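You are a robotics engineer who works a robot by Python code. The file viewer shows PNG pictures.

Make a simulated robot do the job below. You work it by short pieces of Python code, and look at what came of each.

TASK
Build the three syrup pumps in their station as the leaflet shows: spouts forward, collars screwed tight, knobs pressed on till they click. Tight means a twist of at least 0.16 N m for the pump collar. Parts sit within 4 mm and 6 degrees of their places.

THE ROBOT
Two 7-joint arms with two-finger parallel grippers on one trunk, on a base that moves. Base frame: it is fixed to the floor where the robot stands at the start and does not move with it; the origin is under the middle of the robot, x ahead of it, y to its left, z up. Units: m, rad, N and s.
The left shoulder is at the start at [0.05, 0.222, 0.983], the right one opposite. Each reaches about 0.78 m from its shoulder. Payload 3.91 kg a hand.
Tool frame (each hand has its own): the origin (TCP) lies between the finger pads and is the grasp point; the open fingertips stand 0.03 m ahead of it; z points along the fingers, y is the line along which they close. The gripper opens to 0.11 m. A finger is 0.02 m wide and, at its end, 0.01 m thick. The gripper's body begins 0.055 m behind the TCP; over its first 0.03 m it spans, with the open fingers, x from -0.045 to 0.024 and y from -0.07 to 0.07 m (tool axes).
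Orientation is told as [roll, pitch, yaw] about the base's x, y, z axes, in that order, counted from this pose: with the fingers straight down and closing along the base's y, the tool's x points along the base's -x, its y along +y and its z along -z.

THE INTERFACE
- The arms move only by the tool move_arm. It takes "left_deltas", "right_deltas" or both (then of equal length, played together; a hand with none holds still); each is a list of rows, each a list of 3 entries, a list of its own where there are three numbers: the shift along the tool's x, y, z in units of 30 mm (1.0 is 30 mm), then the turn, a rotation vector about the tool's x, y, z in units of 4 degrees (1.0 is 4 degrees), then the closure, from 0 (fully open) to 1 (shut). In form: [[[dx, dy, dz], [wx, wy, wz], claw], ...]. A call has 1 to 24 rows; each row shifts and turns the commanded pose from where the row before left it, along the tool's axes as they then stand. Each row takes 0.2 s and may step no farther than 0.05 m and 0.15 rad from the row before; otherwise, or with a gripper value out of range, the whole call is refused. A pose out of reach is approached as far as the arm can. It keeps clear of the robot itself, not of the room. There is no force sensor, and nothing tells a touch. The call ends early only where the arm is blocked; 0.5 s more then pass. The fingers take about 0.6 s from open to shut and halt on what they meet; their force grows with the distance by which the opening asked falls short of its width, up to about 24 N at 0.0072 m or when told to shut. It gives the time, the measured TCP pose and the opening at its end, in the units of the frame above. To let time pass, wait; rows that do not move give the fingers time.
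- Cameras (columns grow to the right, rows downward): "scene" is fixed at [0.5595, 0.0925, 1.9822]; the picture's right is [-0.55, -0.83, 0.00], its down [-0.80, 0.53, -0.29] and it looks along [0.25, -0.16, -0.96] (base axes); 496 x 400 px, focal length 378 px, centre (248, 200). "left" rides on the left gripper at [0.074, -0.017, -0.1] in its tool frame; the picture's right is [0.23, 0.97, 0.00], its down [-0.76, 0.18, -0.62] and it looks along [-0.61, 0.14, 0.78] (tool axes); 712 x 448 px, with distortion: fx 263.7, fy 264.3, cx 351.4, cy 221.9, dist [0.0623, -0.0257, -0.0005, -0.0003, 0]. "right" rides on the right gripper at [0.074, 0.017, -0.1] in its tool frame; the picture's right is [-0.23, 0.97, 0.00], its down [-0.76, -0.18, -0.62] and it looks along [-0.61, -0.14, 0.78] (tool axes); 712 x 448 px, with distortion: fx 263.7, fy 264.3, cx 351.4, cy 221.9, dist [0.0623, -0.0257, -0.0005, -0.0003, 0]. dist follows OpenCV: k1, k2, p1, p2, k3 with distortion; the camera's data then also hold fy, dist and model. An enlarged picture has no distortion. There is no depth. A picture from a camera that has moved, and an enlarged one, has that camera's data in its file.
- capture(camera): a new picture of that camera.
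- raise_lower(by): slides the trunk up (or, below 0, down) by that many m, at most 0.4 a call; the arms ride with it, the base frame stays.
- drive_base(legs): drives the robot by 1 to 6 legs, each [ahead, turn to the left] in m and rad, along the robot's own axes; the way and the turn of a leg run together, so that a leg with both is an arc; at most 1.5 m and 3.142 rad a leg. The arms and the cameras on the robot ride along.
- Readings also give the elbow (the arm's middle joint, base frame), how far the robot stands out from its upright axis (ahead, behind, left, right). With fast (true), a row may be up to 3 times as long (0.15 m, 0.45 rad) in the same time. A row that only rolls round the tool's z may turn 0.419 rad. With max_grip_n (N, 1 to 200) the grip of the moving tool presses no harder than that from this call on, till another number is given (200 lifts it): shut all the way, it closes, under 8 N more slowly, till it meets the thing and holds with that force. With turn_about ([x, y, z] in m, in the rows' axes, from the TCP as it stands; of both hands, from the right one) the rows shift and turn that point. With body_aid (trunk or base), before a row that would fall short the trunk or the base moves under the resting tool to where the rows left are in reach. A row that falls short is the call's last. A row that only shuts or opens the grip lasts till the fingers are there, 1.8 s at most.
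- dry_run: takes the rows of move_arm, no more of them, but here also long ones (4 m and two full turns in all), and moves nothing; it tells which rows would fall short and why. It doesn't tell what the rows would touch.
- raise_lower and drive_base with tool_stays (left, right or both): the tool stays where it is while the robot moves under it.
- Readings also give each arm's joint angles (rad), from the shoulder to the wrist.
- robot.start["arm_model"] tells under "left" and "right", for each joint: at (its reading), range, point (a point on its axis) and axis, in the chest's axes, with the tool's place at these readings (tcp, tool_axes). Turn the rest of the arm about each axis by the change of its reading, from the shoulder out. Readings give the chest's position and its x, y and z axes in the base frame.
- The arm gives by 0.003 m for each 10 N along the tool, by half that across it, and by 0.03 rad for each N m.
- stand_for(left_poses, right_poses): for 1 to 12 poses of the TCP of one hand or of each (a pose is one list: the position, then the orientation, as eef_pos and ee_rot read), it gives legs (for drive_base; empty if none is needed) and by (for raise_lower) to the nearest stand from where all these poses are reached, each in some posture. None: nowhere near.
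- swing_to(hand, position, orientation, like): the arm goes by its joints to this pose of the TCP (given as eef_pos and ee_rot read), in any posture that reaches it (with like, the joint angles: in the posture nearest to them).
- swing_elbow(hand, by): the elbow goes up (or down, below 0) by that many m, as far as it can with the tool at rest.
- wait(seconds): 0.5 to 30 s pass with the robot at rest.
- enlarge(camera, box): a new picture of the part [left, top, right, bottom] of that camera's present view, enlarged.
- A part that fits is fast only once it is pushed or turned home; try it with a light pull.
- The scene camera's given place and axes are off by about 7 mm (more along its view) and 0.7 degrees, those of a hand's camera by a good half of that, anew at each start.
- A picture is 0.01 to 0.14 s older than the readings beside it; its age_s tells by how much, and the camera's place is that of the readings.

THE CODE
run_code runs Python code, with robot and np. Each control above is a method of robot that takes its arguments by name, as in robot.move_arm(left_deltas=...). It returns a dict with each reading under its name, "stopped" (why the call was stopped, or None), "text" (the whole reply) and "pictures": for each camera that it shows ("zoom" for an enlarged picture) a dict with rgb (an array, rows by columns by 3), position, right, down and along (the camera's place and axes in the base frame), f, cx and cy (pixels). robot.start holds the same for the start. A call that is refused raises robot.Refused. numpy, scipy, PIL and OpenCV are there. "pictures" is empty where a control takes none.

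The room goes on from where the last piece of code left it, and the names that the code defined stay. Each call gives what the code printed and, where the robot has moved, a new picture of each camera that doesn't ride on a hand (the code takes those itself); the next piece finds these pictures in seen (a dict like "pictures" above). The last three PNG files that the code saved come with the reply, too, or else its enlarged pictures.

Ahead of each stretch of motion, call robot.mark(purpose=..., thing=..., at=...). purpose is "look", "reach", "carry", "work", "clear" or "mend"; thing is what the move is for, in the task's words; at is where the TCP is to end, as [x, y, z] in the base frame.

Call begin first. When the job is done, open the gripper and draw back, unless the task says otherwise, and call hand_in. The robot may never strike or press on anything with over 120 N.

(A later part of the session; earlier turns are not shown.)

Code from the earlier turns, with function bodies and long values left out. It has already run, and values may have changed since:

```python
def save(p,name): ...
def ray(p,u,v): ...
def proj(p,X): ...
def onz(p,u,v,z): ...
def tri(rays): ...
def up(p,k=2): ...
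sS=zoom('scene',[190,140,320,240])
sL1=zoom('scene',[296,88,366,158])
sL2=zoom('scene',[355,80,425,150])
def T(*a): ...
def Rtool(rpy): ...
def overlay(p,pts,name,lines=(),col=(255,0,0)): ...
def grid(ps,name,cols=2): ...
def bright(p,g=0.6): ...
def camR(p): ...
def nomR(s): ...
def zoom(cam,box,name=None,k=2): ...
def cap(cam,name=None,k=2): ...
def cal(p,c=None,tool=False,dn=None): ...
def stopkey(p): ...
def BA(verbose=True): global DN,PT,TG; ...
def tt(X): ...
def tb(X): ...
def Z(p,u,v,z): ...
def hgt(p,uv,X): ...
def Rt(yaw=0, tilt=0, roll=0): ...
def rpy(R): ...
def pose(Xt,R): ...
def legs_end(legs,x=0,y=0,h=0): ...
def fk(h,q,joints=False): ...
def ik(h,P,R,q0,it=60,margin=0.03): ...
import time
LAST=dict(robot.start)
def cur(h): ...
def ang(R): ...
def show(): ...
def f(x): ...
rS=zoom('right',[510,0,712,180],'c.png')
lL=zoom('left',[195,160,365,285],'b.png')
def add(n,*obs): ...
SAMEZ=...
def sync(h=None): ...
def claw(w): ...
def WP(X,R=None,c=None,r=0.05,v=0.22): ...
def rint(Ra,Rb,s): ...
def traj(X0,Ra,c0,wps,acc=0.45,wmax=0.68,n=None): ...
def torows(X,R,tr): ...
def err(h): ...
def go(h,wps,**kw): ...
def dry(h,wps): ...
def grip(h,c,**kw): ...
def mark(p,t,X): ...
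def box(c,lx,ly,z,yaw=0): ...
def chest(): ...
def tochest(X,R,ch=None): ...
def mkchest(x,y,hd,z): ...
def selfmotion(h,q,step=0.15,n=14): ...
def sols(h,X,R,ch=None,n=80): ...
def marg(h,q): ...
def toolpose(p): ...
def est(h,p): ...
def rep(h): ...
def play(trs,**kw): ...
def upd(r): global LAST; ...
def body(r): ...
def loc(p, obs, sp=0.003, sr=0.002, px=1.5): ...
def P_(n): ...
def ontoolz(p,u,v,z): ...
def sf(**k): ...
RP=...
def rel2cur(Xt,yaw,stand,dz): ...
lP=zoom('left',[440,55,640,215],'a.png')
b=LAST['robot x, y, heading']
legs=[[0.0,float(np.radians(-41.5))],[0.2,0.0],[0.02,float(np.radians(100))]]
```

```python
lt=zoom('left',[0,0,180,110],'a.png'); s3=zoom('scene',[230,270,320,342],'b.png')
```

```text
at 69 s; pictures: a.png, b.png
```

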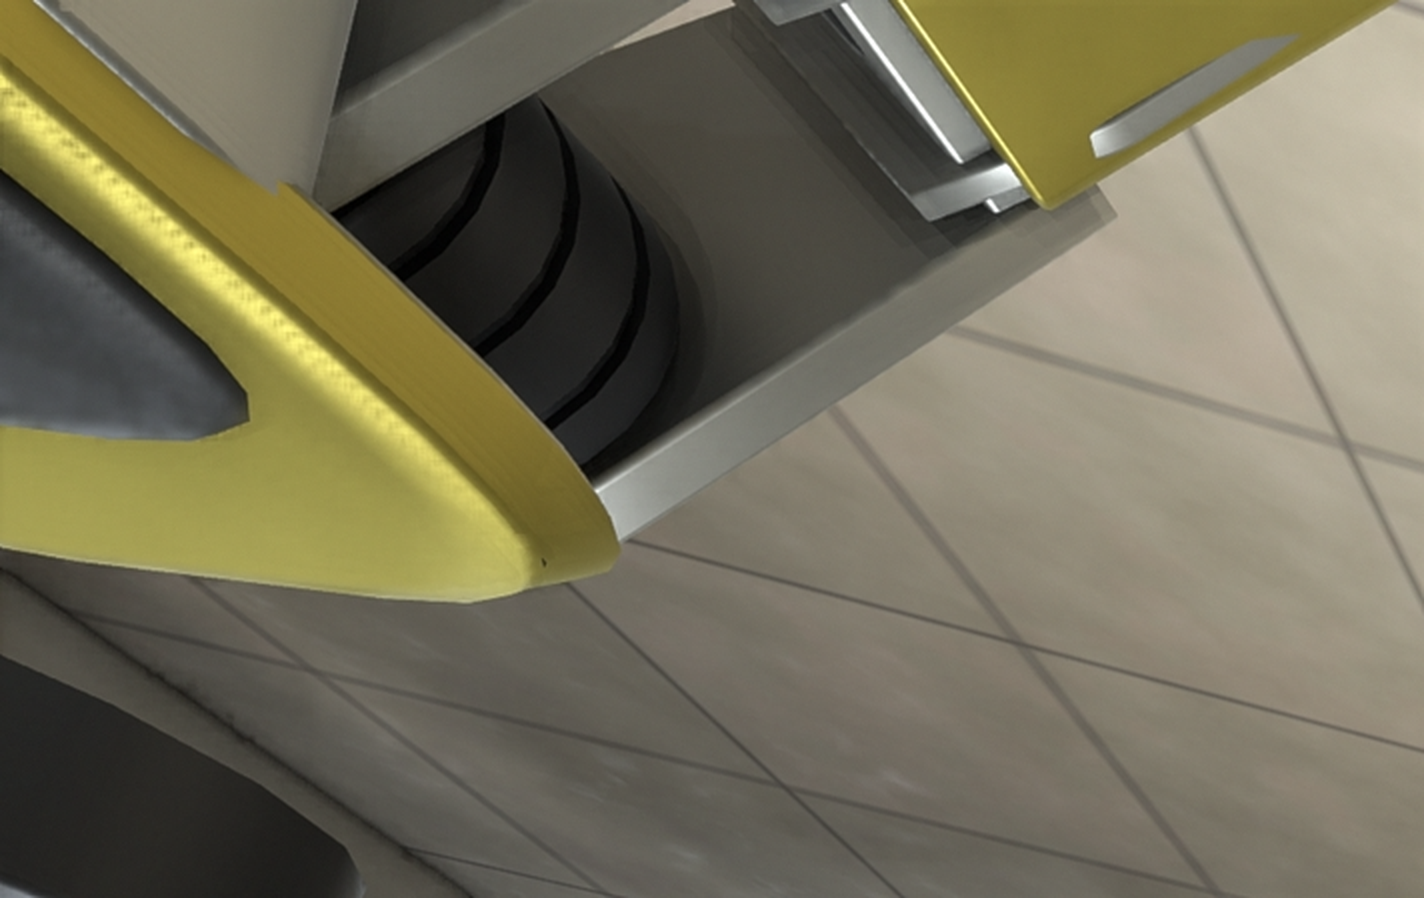

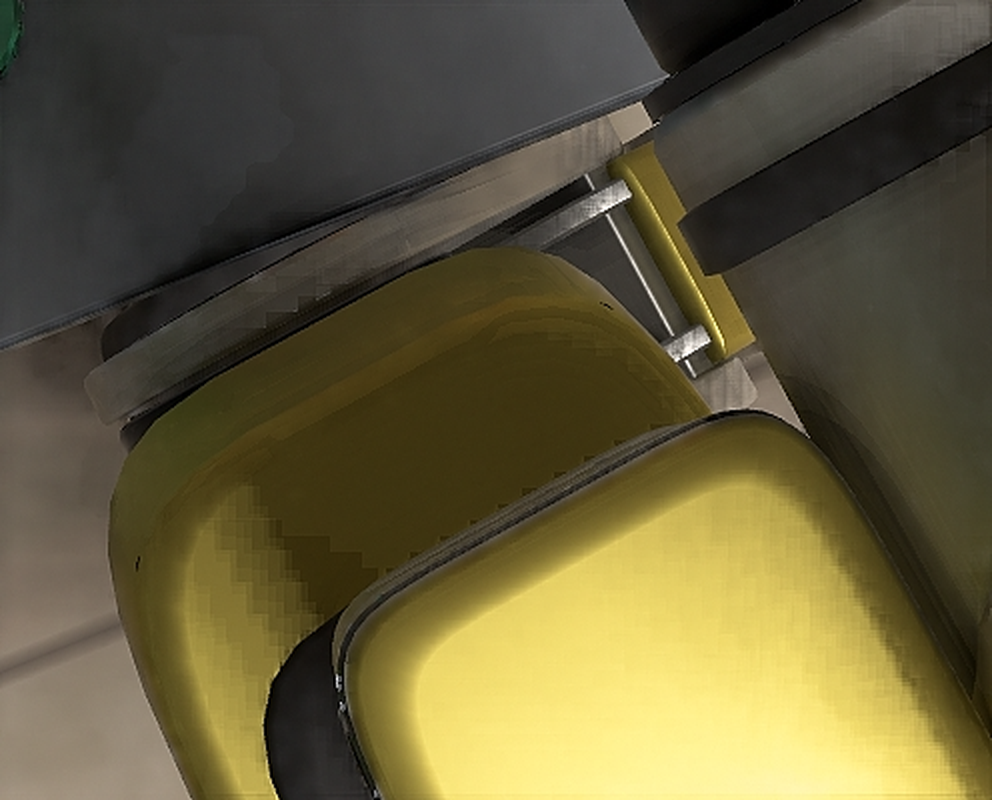

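```python
c,A=chest(); c0=np.array([c[0],c[1],0])
def rob(o,d,m=1): M=np.diag([1,m,1]); return M@A.T@(o-c0),M@A.T@d
X,e=tri([rob(*ray(cal(lt),1115,215),-1),rob(*ray(cal(s3),612,117))]); print('plate front',X,e)
X2,e=tri([rob(*ray(cal(lt),1043,207),-1),rob(*ray(cal(s3),615,168))]); print('shin cover',X2,e)
X3,e=tri([rob(*ray(cal(lt),545,562),-1),rob(*ray(cal(s3),604,305))]); print('pelvis dot',X3,e)
for uv in((625,540),(800,420)):
    o,d=rob(*ray(cal(lt),*uv),-1); print('plate top edge',o+d*(X[1]-o[1])/d[1])
```

```text
plate front [0.0331 0.1653 0.6412] [0.00047321168119823147, 0.0004732116811981909]
shin cover [0.0258 0.1518 0.6546] [0.000920542421140296, 0.0009205424211402908]
pelvis dot [-0.0116  0.1168  0.805 ] [9.547129740043148e-05, 9.547129740039181e-05]
plate top edge [-0.0463  0.1653  0.7649]
plate top edge [-0.0198  0.1653  0.7215]
at 69 s; pictures: none, as the robot has not moved
```

```python
mark('mend','pump lid',[0.956,-0.226,0.92])
body(robot.drive_base(legs=[[0.0,float(np.radians(83.4+22))]]))
cap('left','b.png'); cap('right','c.png');
```

```text
STOPPED: stopped in leg 1: the robot was blocked (the scanner: something stands in the base's way); the commanded pose is now the measured one
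left [ 0.6823 -0.353   1.0549] [   0.11  -39.82 -175.31] open 0.1083 q [ 1.52  0.98 -1.1   1.56  2.12 -1.59 -0.9 ] elbow [ 0.9051 -0.099   1.0819]
right [ 0.1307 -0.2872  1.2119] [  0.     0.06 -83.4 ] open 0.11 q [-0.12  2.3   0.68  1.58 -0.77  1.94 -2.67] elbow [-0.004  -0.0609  1.2864]
t 71.9 base [0.4169 0.0809] -83.4 chest z 1.0797
Traceback (most recent call last):
  File "code53", line 3, in <module>
    body(robot.drive_base(legs=[[0.0,float(np.radians(83.4+22))]]))
    ~~~~^^^^^^^^^^^^^^^^^^^^^^^^^^^^^^^^^^^^^^^^^^^^^^^^^^^^^^^^^^^
  File "code31", line 9, in body
    if r.get('stopped') or r.get('cut short'): raise RuntimeError('body move ended early: %s %s'%(r.get('stopped'),r.get('cut short')))
                                               ^^^^^^^^^^^^^^^^^^^^^^^^^^^^^^^^^^^^^^^^^^^^^^^^^^^^^^^^^^^^^^^^^^^^^^^^^^^^^^^^^^^^^^^^
RuntimeError: body move ended early: stopped in leg 1: the robot was blocked (the scanner: something stands in the base's way); the commanded pose is now the measured one None
at 72 s; pictures: scene
```

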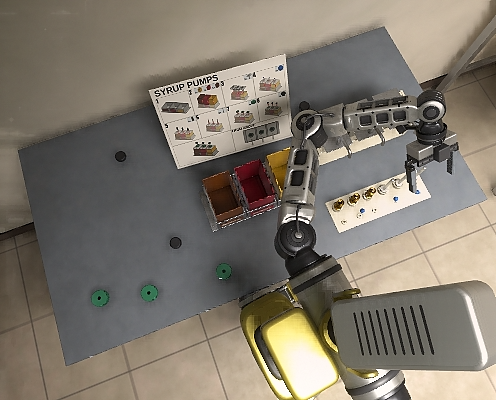

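```python
b=LAST['robot x, y, heading']
legs=[[-0.18,0.0],[0.0,float(np.radians(-6.8))],[0.2,0.0],[0.0,float(np.radians(90.2+25))]]; print(legs_end(legs[:1],*b),legs_end(legs,*b))
body(robot.drive_base(legs=legs))
cap('left','b.png'); cap('right','c.png');
```

```text
(array([0.3962, 0.2597]), np.float64(-83.3965825826822)) (array([0.3955, 0.0597]), np.float64(25.003417417317813))
left [0.7136 0.4515 1.055 ] [  0.11 -39.82 -65.52] open 0.1083 q [ 1.52  0.98 -1.1   1.56  2.12 -1.59 -0.9 ] elbow [0.4032 0.5704 1.0809]
right [ 0.8394 -0.0898  1.2129] [-0.06 -0.06 26.38] open 0.11 q [-0.12  2.3   0.68  1.58 -0.78  1.94 -2.66] elbow [ 0.6734 -0.2922  1.2855]
t 80.0 base [0.3984 0.057 ] 26.2 chest z 1.0809
at 80 s; pictures: scene, b.png, c.png
```

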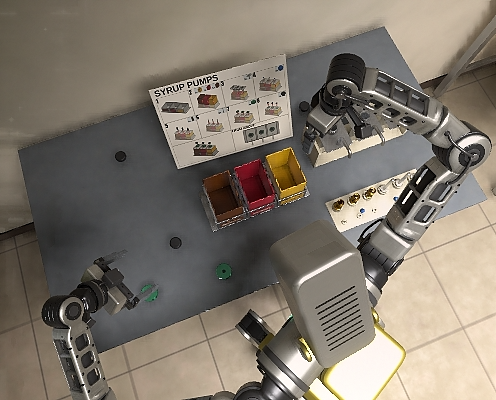

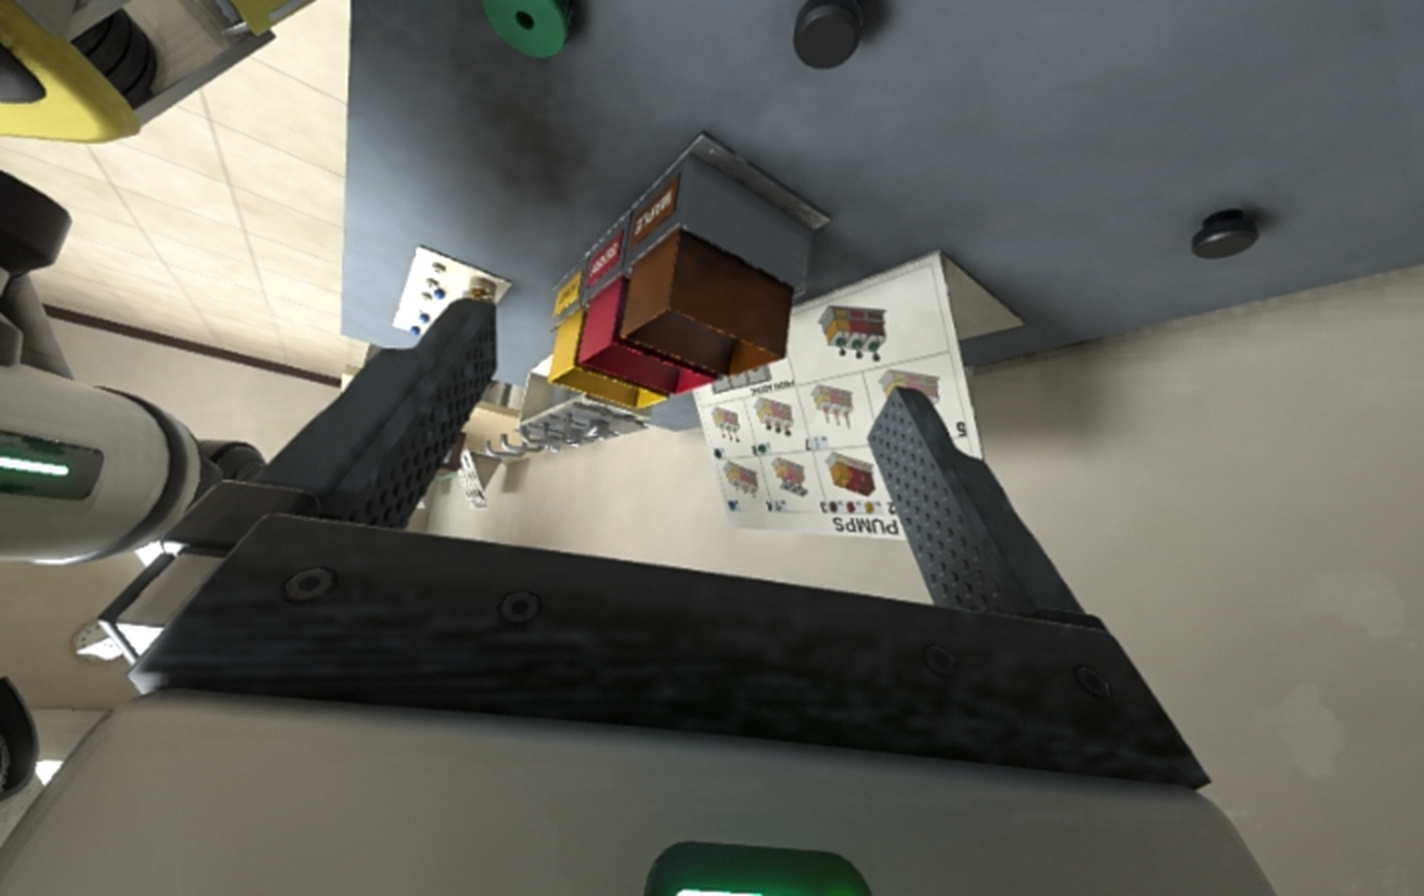

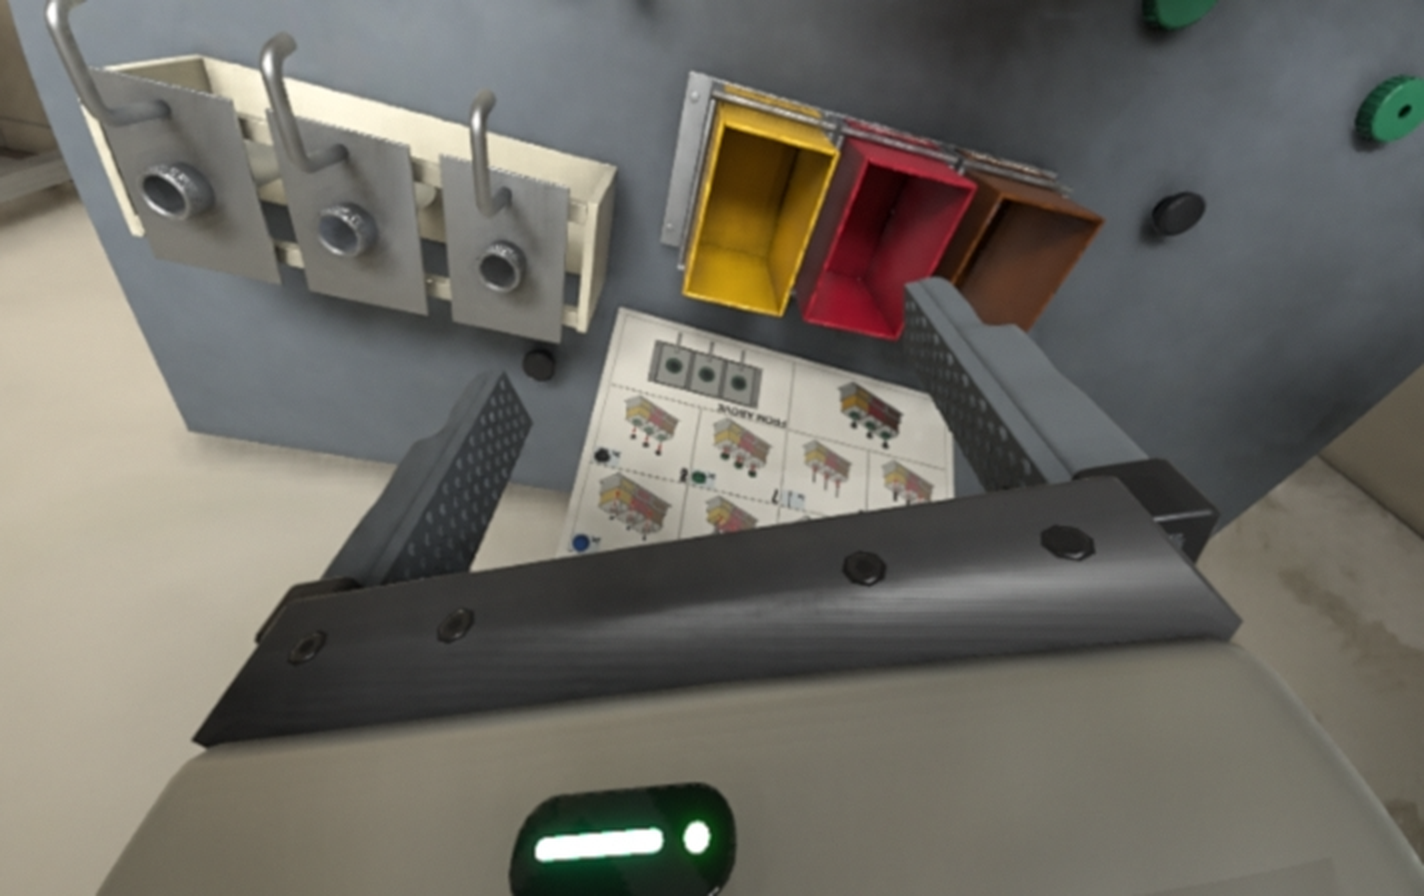

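```python
rL=zoom('right',[20,0,320,190],'a.png'); rJ=zoom('right',[320,25,560,176],'b.png'); lJ=zoom('left',[230,55,480,240],'c.png')
```

```text
at 80 s; pictures: a.png, b.png, c.png
```

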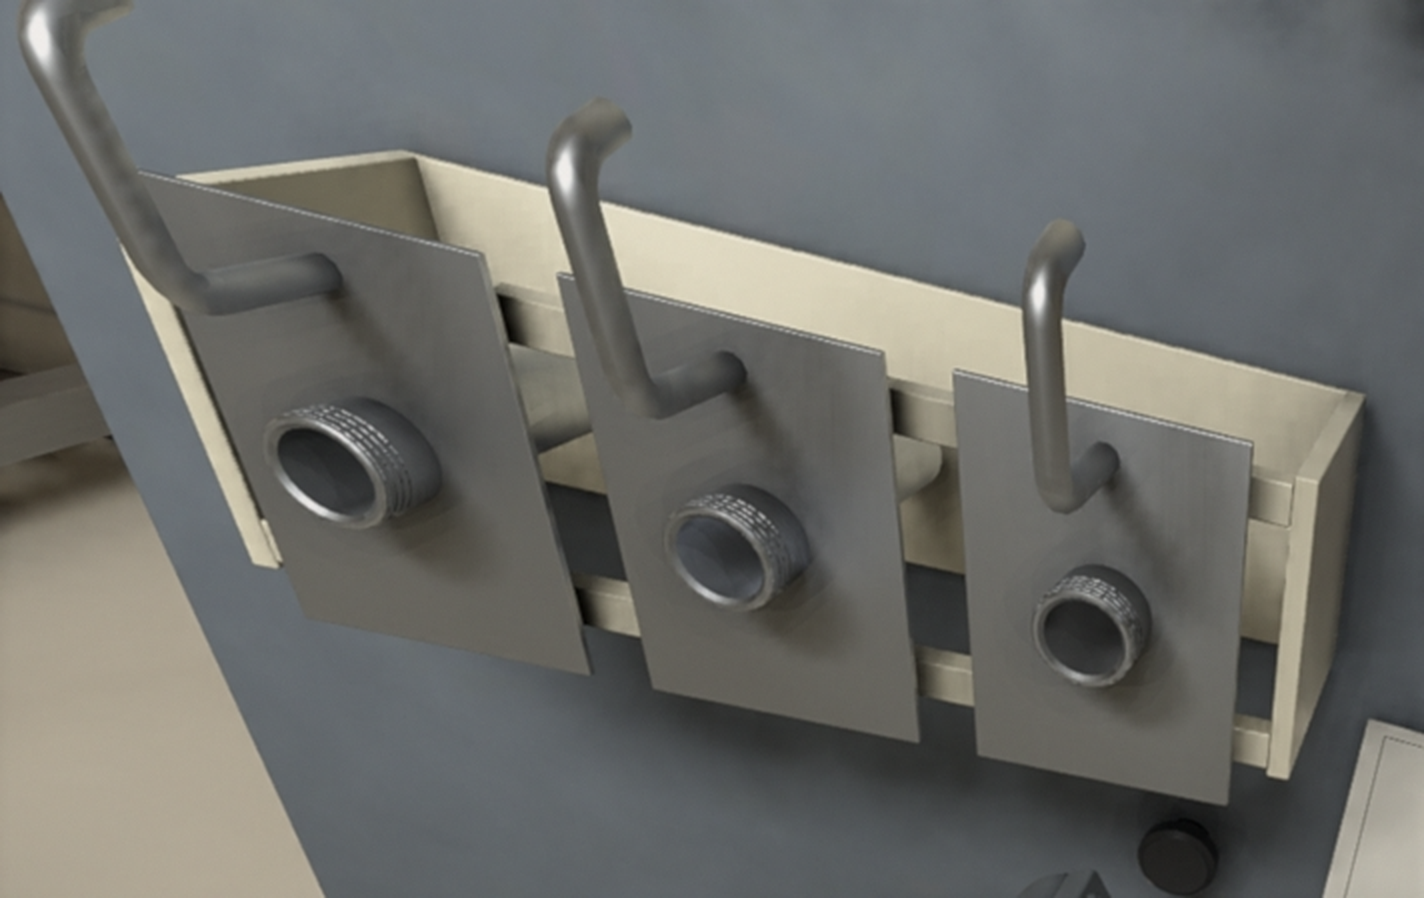

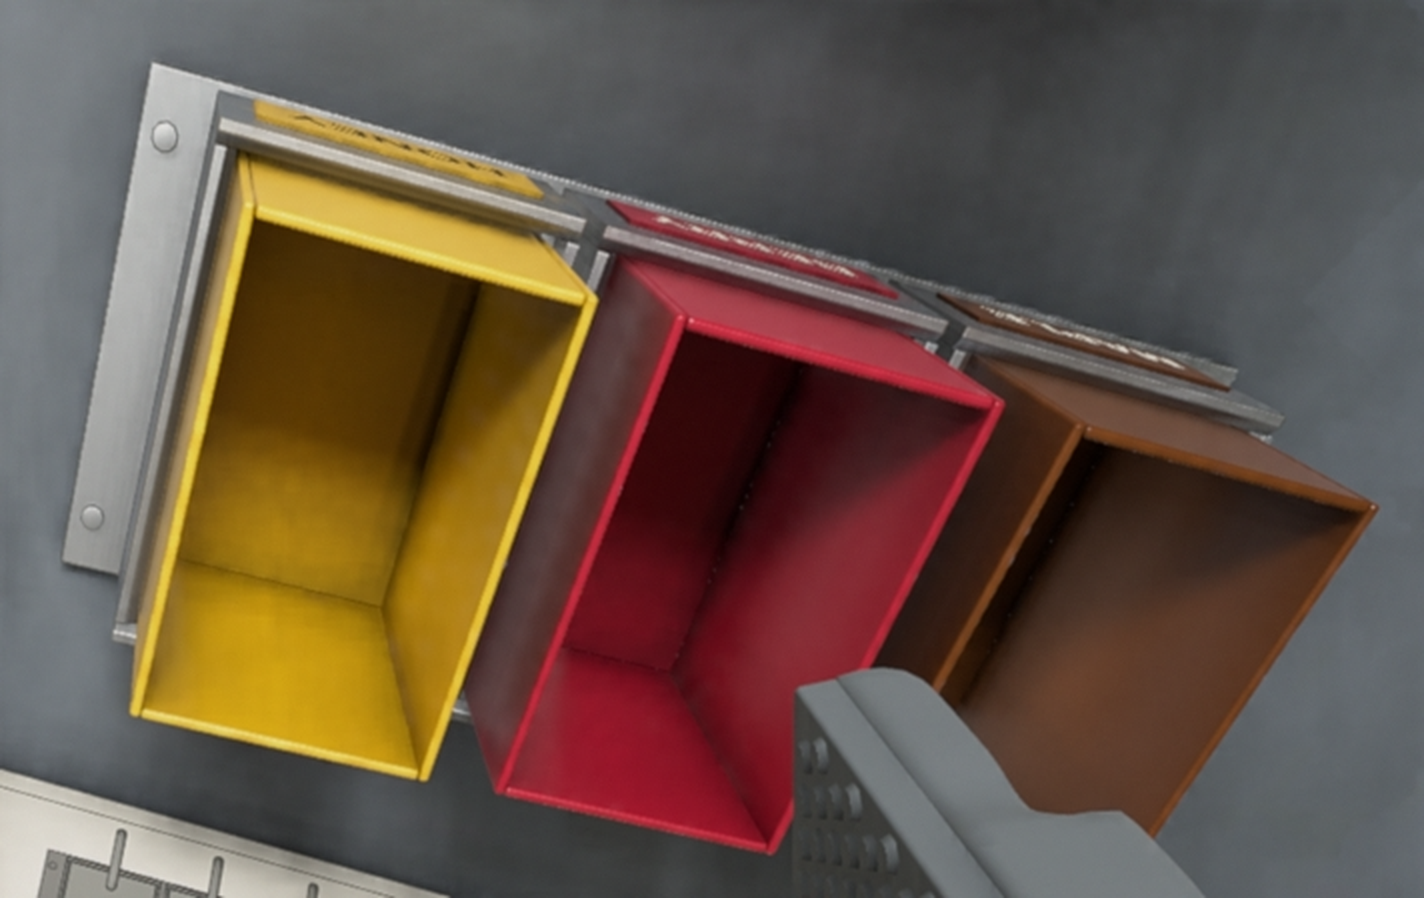

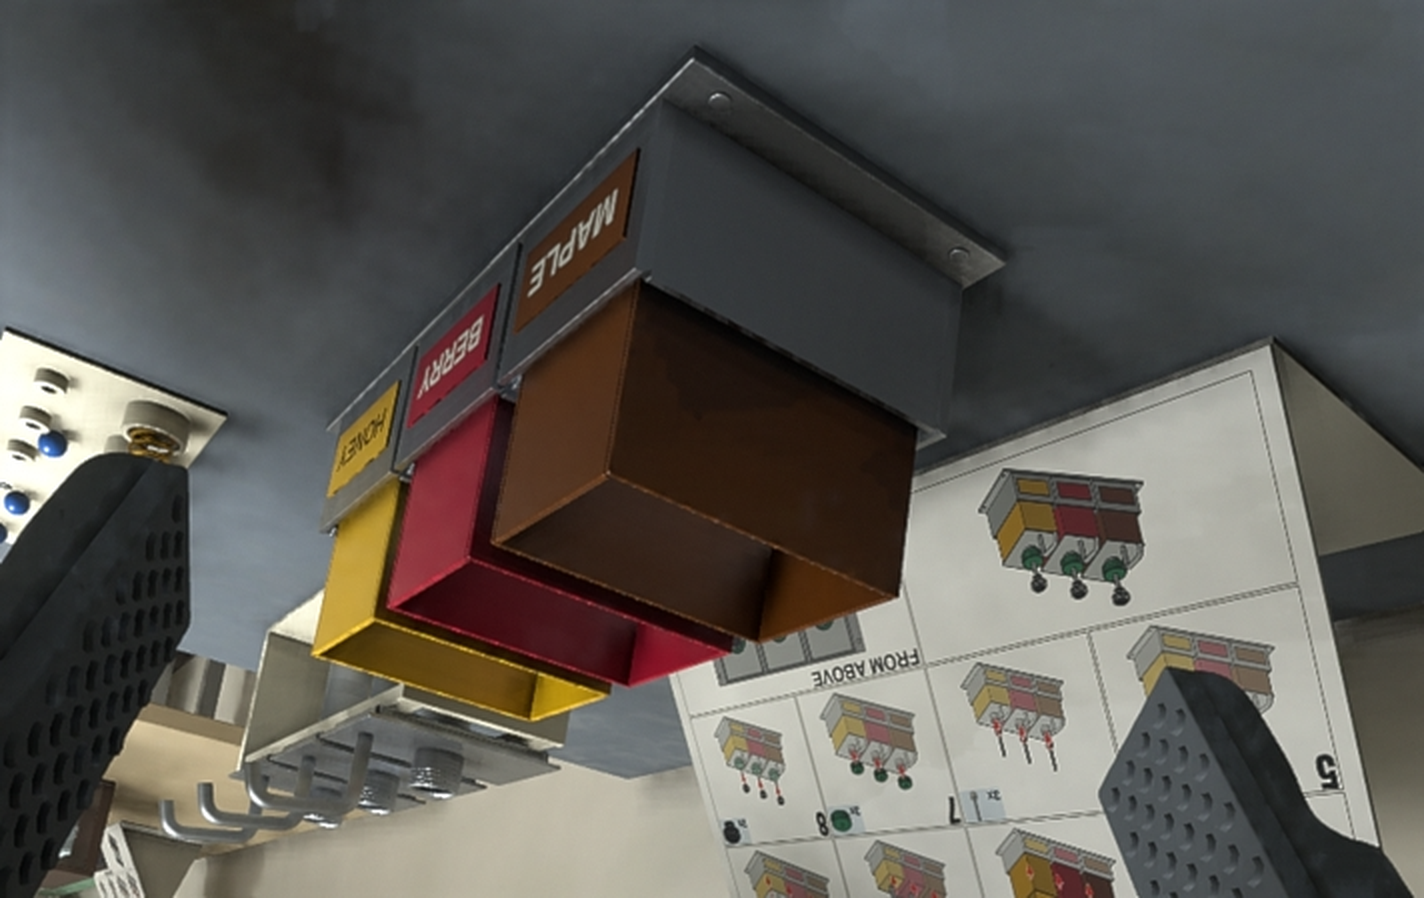

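```python
import inspect
add('stFR',(rJ,152,63)); add('stFL',(rJ,1238,369),(lJ,694,57)); add('stBR',(rJ,63,561),(sS,789,159),(rS,603,827)); add('stBL',(lJ,1005,264),(sS,67,423))
add('trayFL',(lJ,5,331)); add('trayBL',(lJ,227,416))
add('j3FR',(rJ,242,203),(lJ,311,655)); add('j3FL',(rJ,598,297),(lJ,377,619)); add('j3BR',(rJ,129,714),(lJ,530,721)); add('j3BL',(rJ,428,781),(lJ,611,695))
add('j2FR',(rJ,679,316),(lJ,386,609)); add('j2FL',(rJ,1005,402),(lJ,474,558)); add('j2BR',(rJ,495,792),(lJ,626,687)); add('j2BL',(rJ,776,855),(lJ,729,652))
add('j1FR',(rJ,1079,425),(lJ,491,543)); add('j1FL',(rJ,1380,507),(lJ,609,475))
add('neck1',(rL,1083,637),(lP,750,411)); add('neck2',(rL,719,556),(lP,754,593)); add('neck3',(rL,325,471),(lP,755,718),(sL2,564,276))
add('lid1FL',(rL,1253,444),(lP,447,294)); add('lid1BL',(rL,1227,804),(lP,1115,139)); add('lid1BR',(rL,977,754),(lP,1056,365)); add('lid1FR',(rL,954,372),(sL1,745,631))
add('lid2FL',(rL,885,354),(lP,503,493)); add('lid2BL',(rL,918,742),(lP,1042,404)); add('lid2BR',(rL,653,688),(lP,1004,551),(sL1,899,120))
add('lid3FL',(rL,483,256),(sL2,496,569)); add('lid3BL',(rL,589,675),(lP,996,581),(sL2,291,187)); add('lid3BR',(rL,305,617),(lP,971,682),(sL2,570,88))
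add('rackFLt',(rL,1317,481),(lP,481,200)); add('rackBLt',(rL,1289,779),(lP,1063,46))
add('knob3',(rL,1175,862))
add('rod1',(lP,109,568)); add('rod2',(lP,152,623)); add('rod3',(lP,191,673)); add('ball2',(lP,45,414))
add('spout1',(rL,1098,462),(lP,530,373),(lL,604,418),(sL1,577,640))
SAMEZ+=[('stFR','stBR'),('stFL','stBL'),('j3FR','j3BL'),('j3FR','j3FL'),('j3FR','j3BR'),('j3FR','j2FR'),('j2FR','j2FL'),('j2FR','j2BR'),('j2FR','j2BL'),('j2FR','j1FR'),('j1FR','j1FL'),('neck1','neck3'),('lid1FL','lid1FR'),('lid1FL','lid1BR'),('lid1FL','lid2FL'),('lid2FL','lid2BL'),('lid2FL','lid2BR'),('lid1FL','lid3FL'),('lid3FL','lid3BL'),('lid3FL','lid3BR'),('lid1FL','spout1')]
t0=time.time(); BA(False); print(time.time()-t0)
for n in PT:
    if n[:2] in('j1','j2','j3','ne','li','st','sp','kn','ro','ba'): print(n,tt(PT[n]))
print({k[0]+str(k[1]):np.round(v*1000,1) for k,v in DN.items()})
```

```text
big neck1 scene [1.4733 3.1146]
  big neck2 left [-2.4426  4.3878]
  big j3FL left [-4.0999 -1.0379]
  big j2FL left [-5.2709 -0.4904]
  big spout1 right [ 3.3843 -4.538 ]
  big tip -1 1 left [-1.8811 -5.9973]
rms 0.6303231521939057
scene [  0.8971   8.3432  -2.4479  -4.7818 -16.2518  -4.3326] sd [1.5 2.4 1.5 1.9 1.3 0.9]
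left [ 0.5601 -3.1635 -0.9596 -0.0991  0.6094  6.7269] sd [0.1 0.3 0.7 0.9 0.8 0.8]
right [  1.7394   0.1204  -2.097  -12.2792  -4.6662  -2.3174] sd [0.2 0.3 0.7 1.1 0.9 0.7]
tool [ 0.0098  0.0557  0.0297  0.0228  0.0253 -0.0637  0.0462]
105.58682298660278
ball1 [ 0.6966 -0.245   0.7721]
ball2 [ 0.6929 -0.3663  0.7722]
ball3 [ 0.6889 -0.4431  0.7721]
rod3 [ 0.738  -0.4535  0.8677]
rod2 [ 0.7379 -0.3975  0.8677]
stFL [0.8116 0.2401 0.7635]
stFR [ 0.8117 -0.1086  0.7635]
rod1 [ 0.7381 -0.3415  0.8677]
neck1 [ 0.9524 -0.2241  0.9158]
neck2 [ 0.9522 -0.3339  0.9157]
lid1FL [ 0.8878 -0.1789  0.8917]
lid1BL [ 1.017  -0.1795  0.8918]
lid1BR [ 1.0172 -0.2691  0.8917]
lid2FL [ 0.8877 -0.2884  0.8917]
lid2BL [ 1.0168 -0.2897  0.8917]
knob3 [ 1.1232 -0.2226  0.7793]
spr1 [ 0.7382 -0.1741  0.8206]
spr2 [ 0.7375 -0.2295  0.8219]
spr3 [ 0.7379 -0.2852  0.8222]
stBR [ 0.9548 -0.1085  0.7635]
stBL [0.955  0.2394 0.7635]
j3FR [ 0.821  -0.0824  0.895 ]
j3FL [0.8208 0.0032 0.895 ]
j3BR [ 0.9455 -0.0825  0.895 ]
j3BL [0.9458 0.0035 0.8949]
j2FR [0.8199 0.0229 0.8951]
j2FL [0.8198 0.1076 0.895 ]
j2BR [0.9441 0.0227 0.8951]
j2BL [0.944  0.1085 0.8951]
j1FR [0.8198 0.1275 0.895 ]
j1FL [0.8201 0.2118 0.8951]
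neck3 [ 0.9521 -0.4442  0.9159]
lid1FR [ 0.8881 -0.2686  0.8917]
lid2BR [ 1.0168 -0.379   0.8916]
lid3FL [ 0.8876 -0.3983  0.8916]
lid3BL [ 1.0169 -0.4001  0.8916]
lid3BR [ 1.0171 -0.4894  0.8914]
spout1 [ 0.9026 -0.2249  0.8917]
{'left0.3845': array([ 0.2, -0.4,  0.1, -0.2, -0.4, -0.6]), 'left0.7227': array([-0.4,  0.1, -0.2,  0.3,  0.5, -0.3]), 'left0.7506': array([-0.4,  0.3, -0.2,  0.3,  0.3,  0.3]), 'left0.9762': array([-0.1, -0. , -0.4, -0.3, -0.3, -0.3]), 'right0.2563': array([ 0.6,  0.2, -0.1, -0.4, -0.2,  0.3]), 'right0.3377': array([-0.3,  0. ,  0.6,  0.1, -0.1, -0.6]), 'right0.7252': array([ 0.6, -0.2,  0.3,  0.2, -0.7, -0.3])}
at 80 s; pictures: none, as the robot has not moved
```

```python
b=LAST['robot x, y, heading']; ch=(chest()[0]+[0,0,0.07],chest()[1])
S=sols('right',[0.9524,-0.224,1.08],Rt(0),ch,n=120)
q0=np.array(LAST['right_joint angles'])
def sweep(h,qa,qb,ch):
    out=[]
    for s in np.linspace(0,1,9):
        P,R,A,Pp=fk(h,qa+(qb-qa)*s,True); out.append(np.concatenate([tt(ch[1]@P+ch[0]),tt(ch[1]@Pp[5]+ch[0]),tt(ch[1]@Pp[3]+ch[0])]))
    return np.array(out)
C=[q for q in S if q[1]<1.57 and 1.2<q[0]<2.2 and marg('right',q).min()>0.15]
for q in sorted(C,key=lambda q:(q[2]>0,q[5]>0,q[0])): print(np.round(q,2),np.round(fk('right',q,True)[3][3],3),round(np.abs(q-q0).max(),2))
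```

```text
[ 1.68 -0.06  1.3   1.58 -1.68 -1.85 -1.09] [ 0.346 -0.224  0.038] 3.79
[ 1.69 -0.06  1.3   1.58 -1.69 -1.84 -1.09] [ 0.346 -0.223  0.04 ] 3.78
[ 1.93 -0.09  1.58  1.58 -1.93 -1.6  -1.02] [ 0.329 -0.214  0.105] 3.54
[ 1.68 -0.06  1.3   1.58  1.45  1.85  2.05] [ 0.346 -0.223  0.038] 4.72
[ 1.71 -0.07  1.33  1.58  1.43  1.82  2.06] [ 0.345 -0.221  0.046] 4.72
[ 1.73 -0.07  1.35  1.58  1.41  1.8   2.06] [ 0.344 -0.22   0.051] 4.73
[ 1.82 -0.09  1.46  1.58  1.32  1.7   2.08] [ 0.338 -0.216  0.077] 4.75
[ 1.84 -0.09  1.48  1.58  1.3   1.68  2.09] [ 0.337 -0.215  0.082] 4.75
[ 2.01 -0.09  1.67  1.58  1.13  1.52  2.15] [ 0.321 -0.215  0.125] 4.81
[ 2.14 -0.07  1.81  1.58  0.99  1.4   2.22] [ 0.303 -0.222  0.157] 4.88
at 80 s; pictures: none, as the robot has not moved
```

```python
def sim(h,q,X0,Ra,wps,ch,verbose=True,label=''):
    X,R=X0,Ra; worst=9; q=np.array(q,float)
    for w in wps:
        tr=traj(X,R,0,[w]); mm=9; ok_all=True; dmax=0
        for s in tr:
            P,Rr=tochest(s['X'],s['R'],ch); qn,ok=ik(h,P,Rr,q,margin=0.0); ok_all&=ok; dmax=max(dmax,np.abs(qn-q).max()); q=qn
            m=marg(h,q); 
            if m.min()<mm: mm=m.min(); j=m.argmin()+1
        X,R=tr[-1]['X'],tr[-1]['R']
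        if verbose: print(label,np.round(X,3),np.round(q,2),'ok' if ok_all else 'FAIL','margin %.2f j%d'%(mm,j),'dq %.2f'%dmax)
    return q
# check on the left arm's last carry
chL=mkchest(0.3991,0.2719,-43.5,1.1735)
sim('left',[1.5,1.67,-1.84,1.12,1.73,-1.27,-1.38],np.array([1.0622,0.5926,0.8938]),Rt(-90),[WP([1.062,0.592,1.0]),WP([0.882,0.12,1.058],Rt(0)),WP([0.8815,-0.0378,1.058]),WP([0.8815,-0.0378,0.972])],chL)
print('real  [1.55 0.29 -1.56 1.05 1.54 -1.56 1.51]')
def job(yaw=0):
    w=[]
    for ly,by in ((-0.224,0.17),(-0.444,-0.039)):
        w+=[WP([0.952,ly,1.0],Rt(0)),WP([0.952,ly,0.926]),WP([0.952,ly,1.06]),WP([0.883,by,1.06]),WP([0.883,by,0.93]),WP([0.883,by,1.0])]
    for (x,y,z),by in (((0.697,-0.245,0.795),0.17),((0.689,-0.443,0.795),-0.039),((0.738,-0.174,0.83),0.17),((0.738,-0.453,0.87),0.17)):
        w+=[WP([x,y,0.97],Rt(yaw)),WP([x,y,z]),WP([x,y,0.97]),WP([0.883,by,1.05])]
    return w
chB=mkchest(0.398,0.057,46,1.13)
P,R=fk('right',q0); sim('right',q0,tt(chB[1]@P+chB[0]),chB[1]@R,job(),chB,label='B');
```

```text
[1.062 0.592 1.   ] [ 1.63  1.72 -1.56  1.16  1.53 -1.63 -1.37] ok margin 0.37 j6 dq 0.12
 [0.882 0.12  1.058] [ 1.71  0.84 -1.51  1.72  1.69 -1.72  1.65] ok margin 0.29 j6 dq 0.28
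 [ 0.882 -0.038  1.058] [ 1.7   0.28 -1.54  1.02  1.64 -1.69  1.5 ] ok margin 0.29 j6 dq 0.19
 [ 0.882 -0.038  0.972] [ 1.56  0.3  -1.59  1.06  1.57 -1.54  1.52] ok margin 0.34 j6 dq 0.05
real  [1.55 0.29 -1.56 1.05 1.54 -1.56 1.51]
B [ 0.952 -0.224  1.   ] [ 1.1   2.17 -1.19  1.78 -1.32  1.5  -2.68] ok margin 0.00 j6 dq 0.41
B [ 0.952 -0.224  0.926] [ 1.11  2.12 -1.42  1.8  -1.39  1.28 -2.67] ok margin 0.32 j7 dq 0.08
B [ 0.952 -0.224  1.06 ] [ 1.08  2.17 -0.99  1.72 -1.28  1.68 -2.69] ok margin 0.32 j7 dq 0.11
B [0.883 0.17  1.06 ] [ 1.53  0.97 -1.11  1.82 -1.48  1.99 -1.47] ok margin 0.00 j6 dq 0.41
B [0.883 0.17  0.93 ] [ 1.26  1.04 -1.22  1.91 -1.69  1.7  -1.5 ] ok margin 0.05 j6 dq 0.10
B [0.883 0.17  1.   ] [ 1.4   1.02 -1.15  1.89 -1.57  1.86 -1.49] ok margin 0.15 j6 dq 0.06
B [ 0.952 -0.444  1.   ] [ 1.75  2.16 -1.2   1.29 -1.88  1.92 -3.  ] FAIL margin 0.00 j7 dq 0.40
B [ 0.952 -0.444  0.926] [ 1.75  2.23 -1.65  1.23 -1.75  1.59 -3.  ] FAIL margin 0.00 j7 dq 0.17
B [ 0.952 -0.444  1.06 ] [ 1.71  2.13 -1.13  1.38 -1.86  2.01 -3.  ] FAIL margin 0.00 j7 dq 0.21
B [ 0.883 -0.039  1.06 ] [ 1.09  1.8  -0.7   2.15 -1.26  1.84 -1.9 ] FAIL margin 0.00 j6 dq 0.52
B [ 0.883 -0.039  0.93 ] [ 0.94  1.85 -1.09  2.24 -1.52  1.37 -1.92] ok margin 0.23 j6 dq 0.15
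B [ 0.883 -0.039  1.   ] [ 1.03  1.86 -0.9   2.22 -1.36  1.6  -1.93] ok margin 0.27 j4 dq 0.08
B [ 0.697 -0.245  0.97 ] [ 1.78  2.57 -1.39  2.51 -1.43  2.01 -2.38] FAIL margin 0.00 j2 dq 0.61
B [ 0.697 -0.245  0.795] [-0.45  2.07 -1.53  2.38 -0.95 -0.52 -3.  ] FAIL margin 0.00 j2 dq 2.64
B [ 0.697 -0.245  0.97 ] [-1.15  2.57 -1.83  2.51 -1.81 -1.31 -2.3 ] FAIL margin 0.00 j4 dq 0.45
B [0.883 0.17  1.05 ] [-0.44  2.57  0.33  1.84 -0.74  1.12 -1.87] FAIL margin 0.00 j1 dq 2.56
B [ 0.689 -0.443  0.97 ] [ 1.7   2.57 -1.41  1.75 -1.69  2.01 -3.  ] FAIL margin 0.00 j2 dq 0.53
B [ 0.689 -0.443  0.795] [ 1.08  2.57 -2.39  1.9  -1.66  0.42 -3.  ] FAIL margin 0.00 j2 dq 1.85
B [ 0.689 -0.443  0.97 ] [ 0.3   2.57 -2.2   2.2  -1.42 -0.02 -3.  ] FAIL margin 0.00 j2 dq 0.19
B [ 0.883 -0.039  1.05 ] [-1.15  2.57 -1.56  1.09 -2.02 -1.92 -0.86] FAIL margin 0.00 j1 dq 1.00
B [ 0.738 -0.174  0.97 ] [-1.15  2.57 -1.74  2.51 -1.77 -1.37 -2.28] FAIL margin 0.00 j1 dq 0.69
B [ 0.738 -0.174  0.83 ] [-0.01  2.25 -1.47  2.51 -2.86  0.27 -0.97] FAIL margin 0.00 j1 dq 1.33
B [ 0.738 -0.174  0.97 ] [-0.05  2.57 -1.49  2.51 -2.86 -0.1  -0.98] FAIL margin 0.00 j4 dq 0.16
B [0.883 0.17  1.05 ] [-0.44  2.57  0.33  1.84 -0.74  1.12 -1.87] FAIL margin 0.00 j2 dq 2.03
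B [ 0.738 -0.453  0.97 ] [ 1.76  2.57 -1.38  1.76 -1.73  2.01 -3.  ] FAIL margin 0.00 j2 dq 0.48
B [ 0.738 -0.453  0.87 ] [ 0.92  2.57 -2.1   1.93 -1.49  0.59 -3.  ] FAIL margin 0.00 j2 dq 1.19
B [ 0.738 -0.453  0.97 ] [ 0.8   2.57 -1.97  1.9  -1.41  0.69 -3.  ] FAIL margin 0.00 j2 dq 0.12
B [0.883 0.17  1.05 ] [ 1.74  1.02 -1.42  1.84 -1.4   1.83 -1.49] FAIL margin 0.00 j2 dq 1.05
at 80 s; pictures: none, as the robot has not moved
```

```python
def job(yl=0,yaw=0):
    w=[]
    for ly,by in ((-0.224,0.17),(-0.334,0.066),(-0.444,-0.039)):
        w+=[WP([0.952,ly,0.99],Rt(yl)),WP([0.952,ly,0.926]),WP([0.952,ly,1.06]),WP([0.883,by,1.06]),WP([0.883,by,0.93]),WP([0.883,by,0.99])]
    for (x,y,z),by,zt in (((0.697,-0.245,0.795),0.17,0.98),((0.689,-0.443,0.795),-0.039,0.98),((0.738,-0.174,0.83),0.17,1.01),((0.738,-0.453,0.87),0.17,1.05)):
        w+=[WP([x+0.02,y,0.93],Rt(yaw)),WP([x,y,z]),WP([x+0.02,y,0.95]),WP([0.883,by,zt])]
    return w
chA=mkchest(0.3984,0.057,26.2,1.16)
P,R=fk('right',q0); sim('right',q0,tt(chA[1]@P+chA[0]),chA[1]@R,job(26,26),chA,label='A');
```

```text
A [ 0.952 -0.224  0.99 ] [-0.35  1.72  0.28  1.67 -1.44  1.49 -3.  ] ok margin 0.00 j7 dq 0.10
A [ 0.952 -0.224  0.926] [-0.54  1.75  0.26  1.66 -1.44  1.27 -3.  ] ok margin 0.00 j7 dq 0.08
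A [ 0.952 -0.224  1.06 ] [-0.45  1.72  0.62  1.62 -1.43  1.73 -3.  ] ok margin 0.00 j7 dq 0.14
A [0.883 0.17  1.06 ] [-1.15  2.57  1.29  1.62 -1.23  1.46 -2.15] FAIL margin 0.00 j2 dq 0.39
A [0.883 0.17  0.93 ] [-1.15  2.57  0.93  1.76 -1.28  1.05 -2.14] FAIL margin 0.00 j1 dq 0.14
A [0.883 0.17  0.99 ] [-1.15  2.57  1.09  1.7  -1.25  1.24 -2.15] FAIL margin 0.00 j1 dq 0.07
A [ 0.952 -0.334  0.99 ] [-1.15  1.46  1.25  1.68 -1.68  1.67 -3.  ] FAIL margin 0.00 j1 dq 0.35
A [ 0.952 -0.334  0.926] [-1.15  1.47  1.04  1.66 -1.72  1.46 -3.  ] FAIL margin 0.00 j1 dq 0.08
A [ 0.952 -0.334  1.06 ] [-1.15  1.5   1.47  1.65 -1.63  1.89 -3.  ] FAIL margin 0.00 j1 dq 0.11
A [0.883 0.066 1.06 ] [-1.15  2.33  1.32  1.78 -1.28  1.57 -2.21] FAIL margin 0.00 j1 dq 0.13
A [0.883 0.066 0.93 ] [-1.15  2.43  0.88  1.82 -1.34  1.11 -2.19] ok margin 0.00 j1 dq 0.15
A [0.883 0.066 0.99 ] [-1.03  2.41  0.93  1.83 -1.24  1.24 -2.23] ok margin 0.02 j1 dq 0.05
A [ 0.952 -0.444  0.99 ] [-1.15  1.37  1.25  1.62 -1.81  1.66 -3.  ] FAIL margin 0.00 j1 dq 0.48
A [ 0.952 -0.444  0.926] [-1.15  1.38  1.03  1.59 -1.86  1.43 -3.  ] FAIL margin 0.00 j1 dq 0.08
A [ 0.952 -0.444  1.06 ] [-1.15  1.4   1.49  1.61 -1.74  1.88 -3.  ] FAIL margin 0.00 j1 dq 0.12
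A [ 0.883 -0.039  1.06 ] [-1.12  1.98  1.34  1.95 -1.34  1.68 -2.36] FAIL margin 0.00 j1 dq 0.14
A [ 0.883 -0.039  0.93 ] [-1.15  2.02  0.92  1.99 -1.51  1.26 -2.34] ok margin 0.00 j1 dq 0.15
A [ 0.883 -0.039  0.99 ] [-1.02  2.    0.99  1.99 -1.4   1.41 -2.36] ok margin 0.02 j1 dq 0.06
A [ 0.717 -0.245  0.93 ] [-1.07  0.75  1.15  2.51 -1.84  1.82 -2.98] ok margin 0.00 j4 dq 0.21
A [ 0.697 -0.245  0.795] [-1.15  0.71  0.63  2.34 -2.27  1.37 -3.  ] FAIL margin 0.00 j7 dq 0.14
A [ 0.717 -0.245  0.95 ] [-1.14  0.79  1.26  2.51 -1.74  1.82 -2.95] FAIL margin 0.00 j1 dq 0.16
A [0.883 0.17  0.98 ] [-1.15  2.57  1.07  1.71 -1.25  1.21 -2.14] FAIL margin 0.00 j4 dq 0.22
A [ 0.709 -0.443  0.93 ] [-1.15  0.78  1.27  2.23 -1.91  1.87 -3.  ] FAIL margin 0.00 j1 dq 0.29
A [ 0.689 -0.443  0.795] [-1.15  0.81  0.65  1.96 -2.31  1.28 -3.  ] FAIL margin 0.00 j1 dq 0.16
A [ 0.709 -0.443  0.95 ] [-1.15  0.79  1.37  2.24 -1.83  1.94 -3.  ] FAIL margin 0.00 j1 dq 0.18
A [ 0.883 -0.039  0.98 ] [-1.15  1.98  1.1   2.   -1.45  1.43 -2.35] FAIL margin 0.00 j1 dq 0.18
A [ 0.758 -0.174  0.93 ] [-1.15  1.19  1.05  2.49 -1.77  1.61 -2.57] ok margin 0.00 j1 dq 0.17
A [ 0.738 -0.174  0.83 ] [-1.15  1.21  0.58  2.41 -2.13  1.31 -2.51] ok margin 0.00 j1 dq 0.16
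A [ 0.758 -0.174  0.95 ] [-1.03  1.17  1.05  2.5  -1.71  1.72 -2.57] ok margin 0.00 j1 dq 0.15
A [0.883 0.17  1.01 ] [-1.15  2.57  1.15  1.68 -1.24  1.31 -2.15] FAIL margin 0.00 j1 dq 0.22
A [ 0.758 -0.453  0.93 ] [-1.15  0.89  1.23  2.1  -1.93  1.78 -3.  ] FAIL margin 0.00 j1 dq 0.25
A [ 0.738 -0.453  0.87 ] [-1.15  0.85  0.98  2.06 -2.11  1.57 -3.  ] FAIL margin 0.00 j1 dq 0.09
A [ 0.758 -0.453  0.95 ] [-1.15  0.9   1.32  2.11 -1.86  1.86 -3.  ] FAIL margin 0.00 j1 dq 0.12
A [0.883 0.17  1.05 ] [-1.15  2.57  1.26  1.63 -1.23  1.43 -2.15] FAIL margin 0.00 j1 dq 0.17
at 80 s; pictures: none, as the robot has not moved
```

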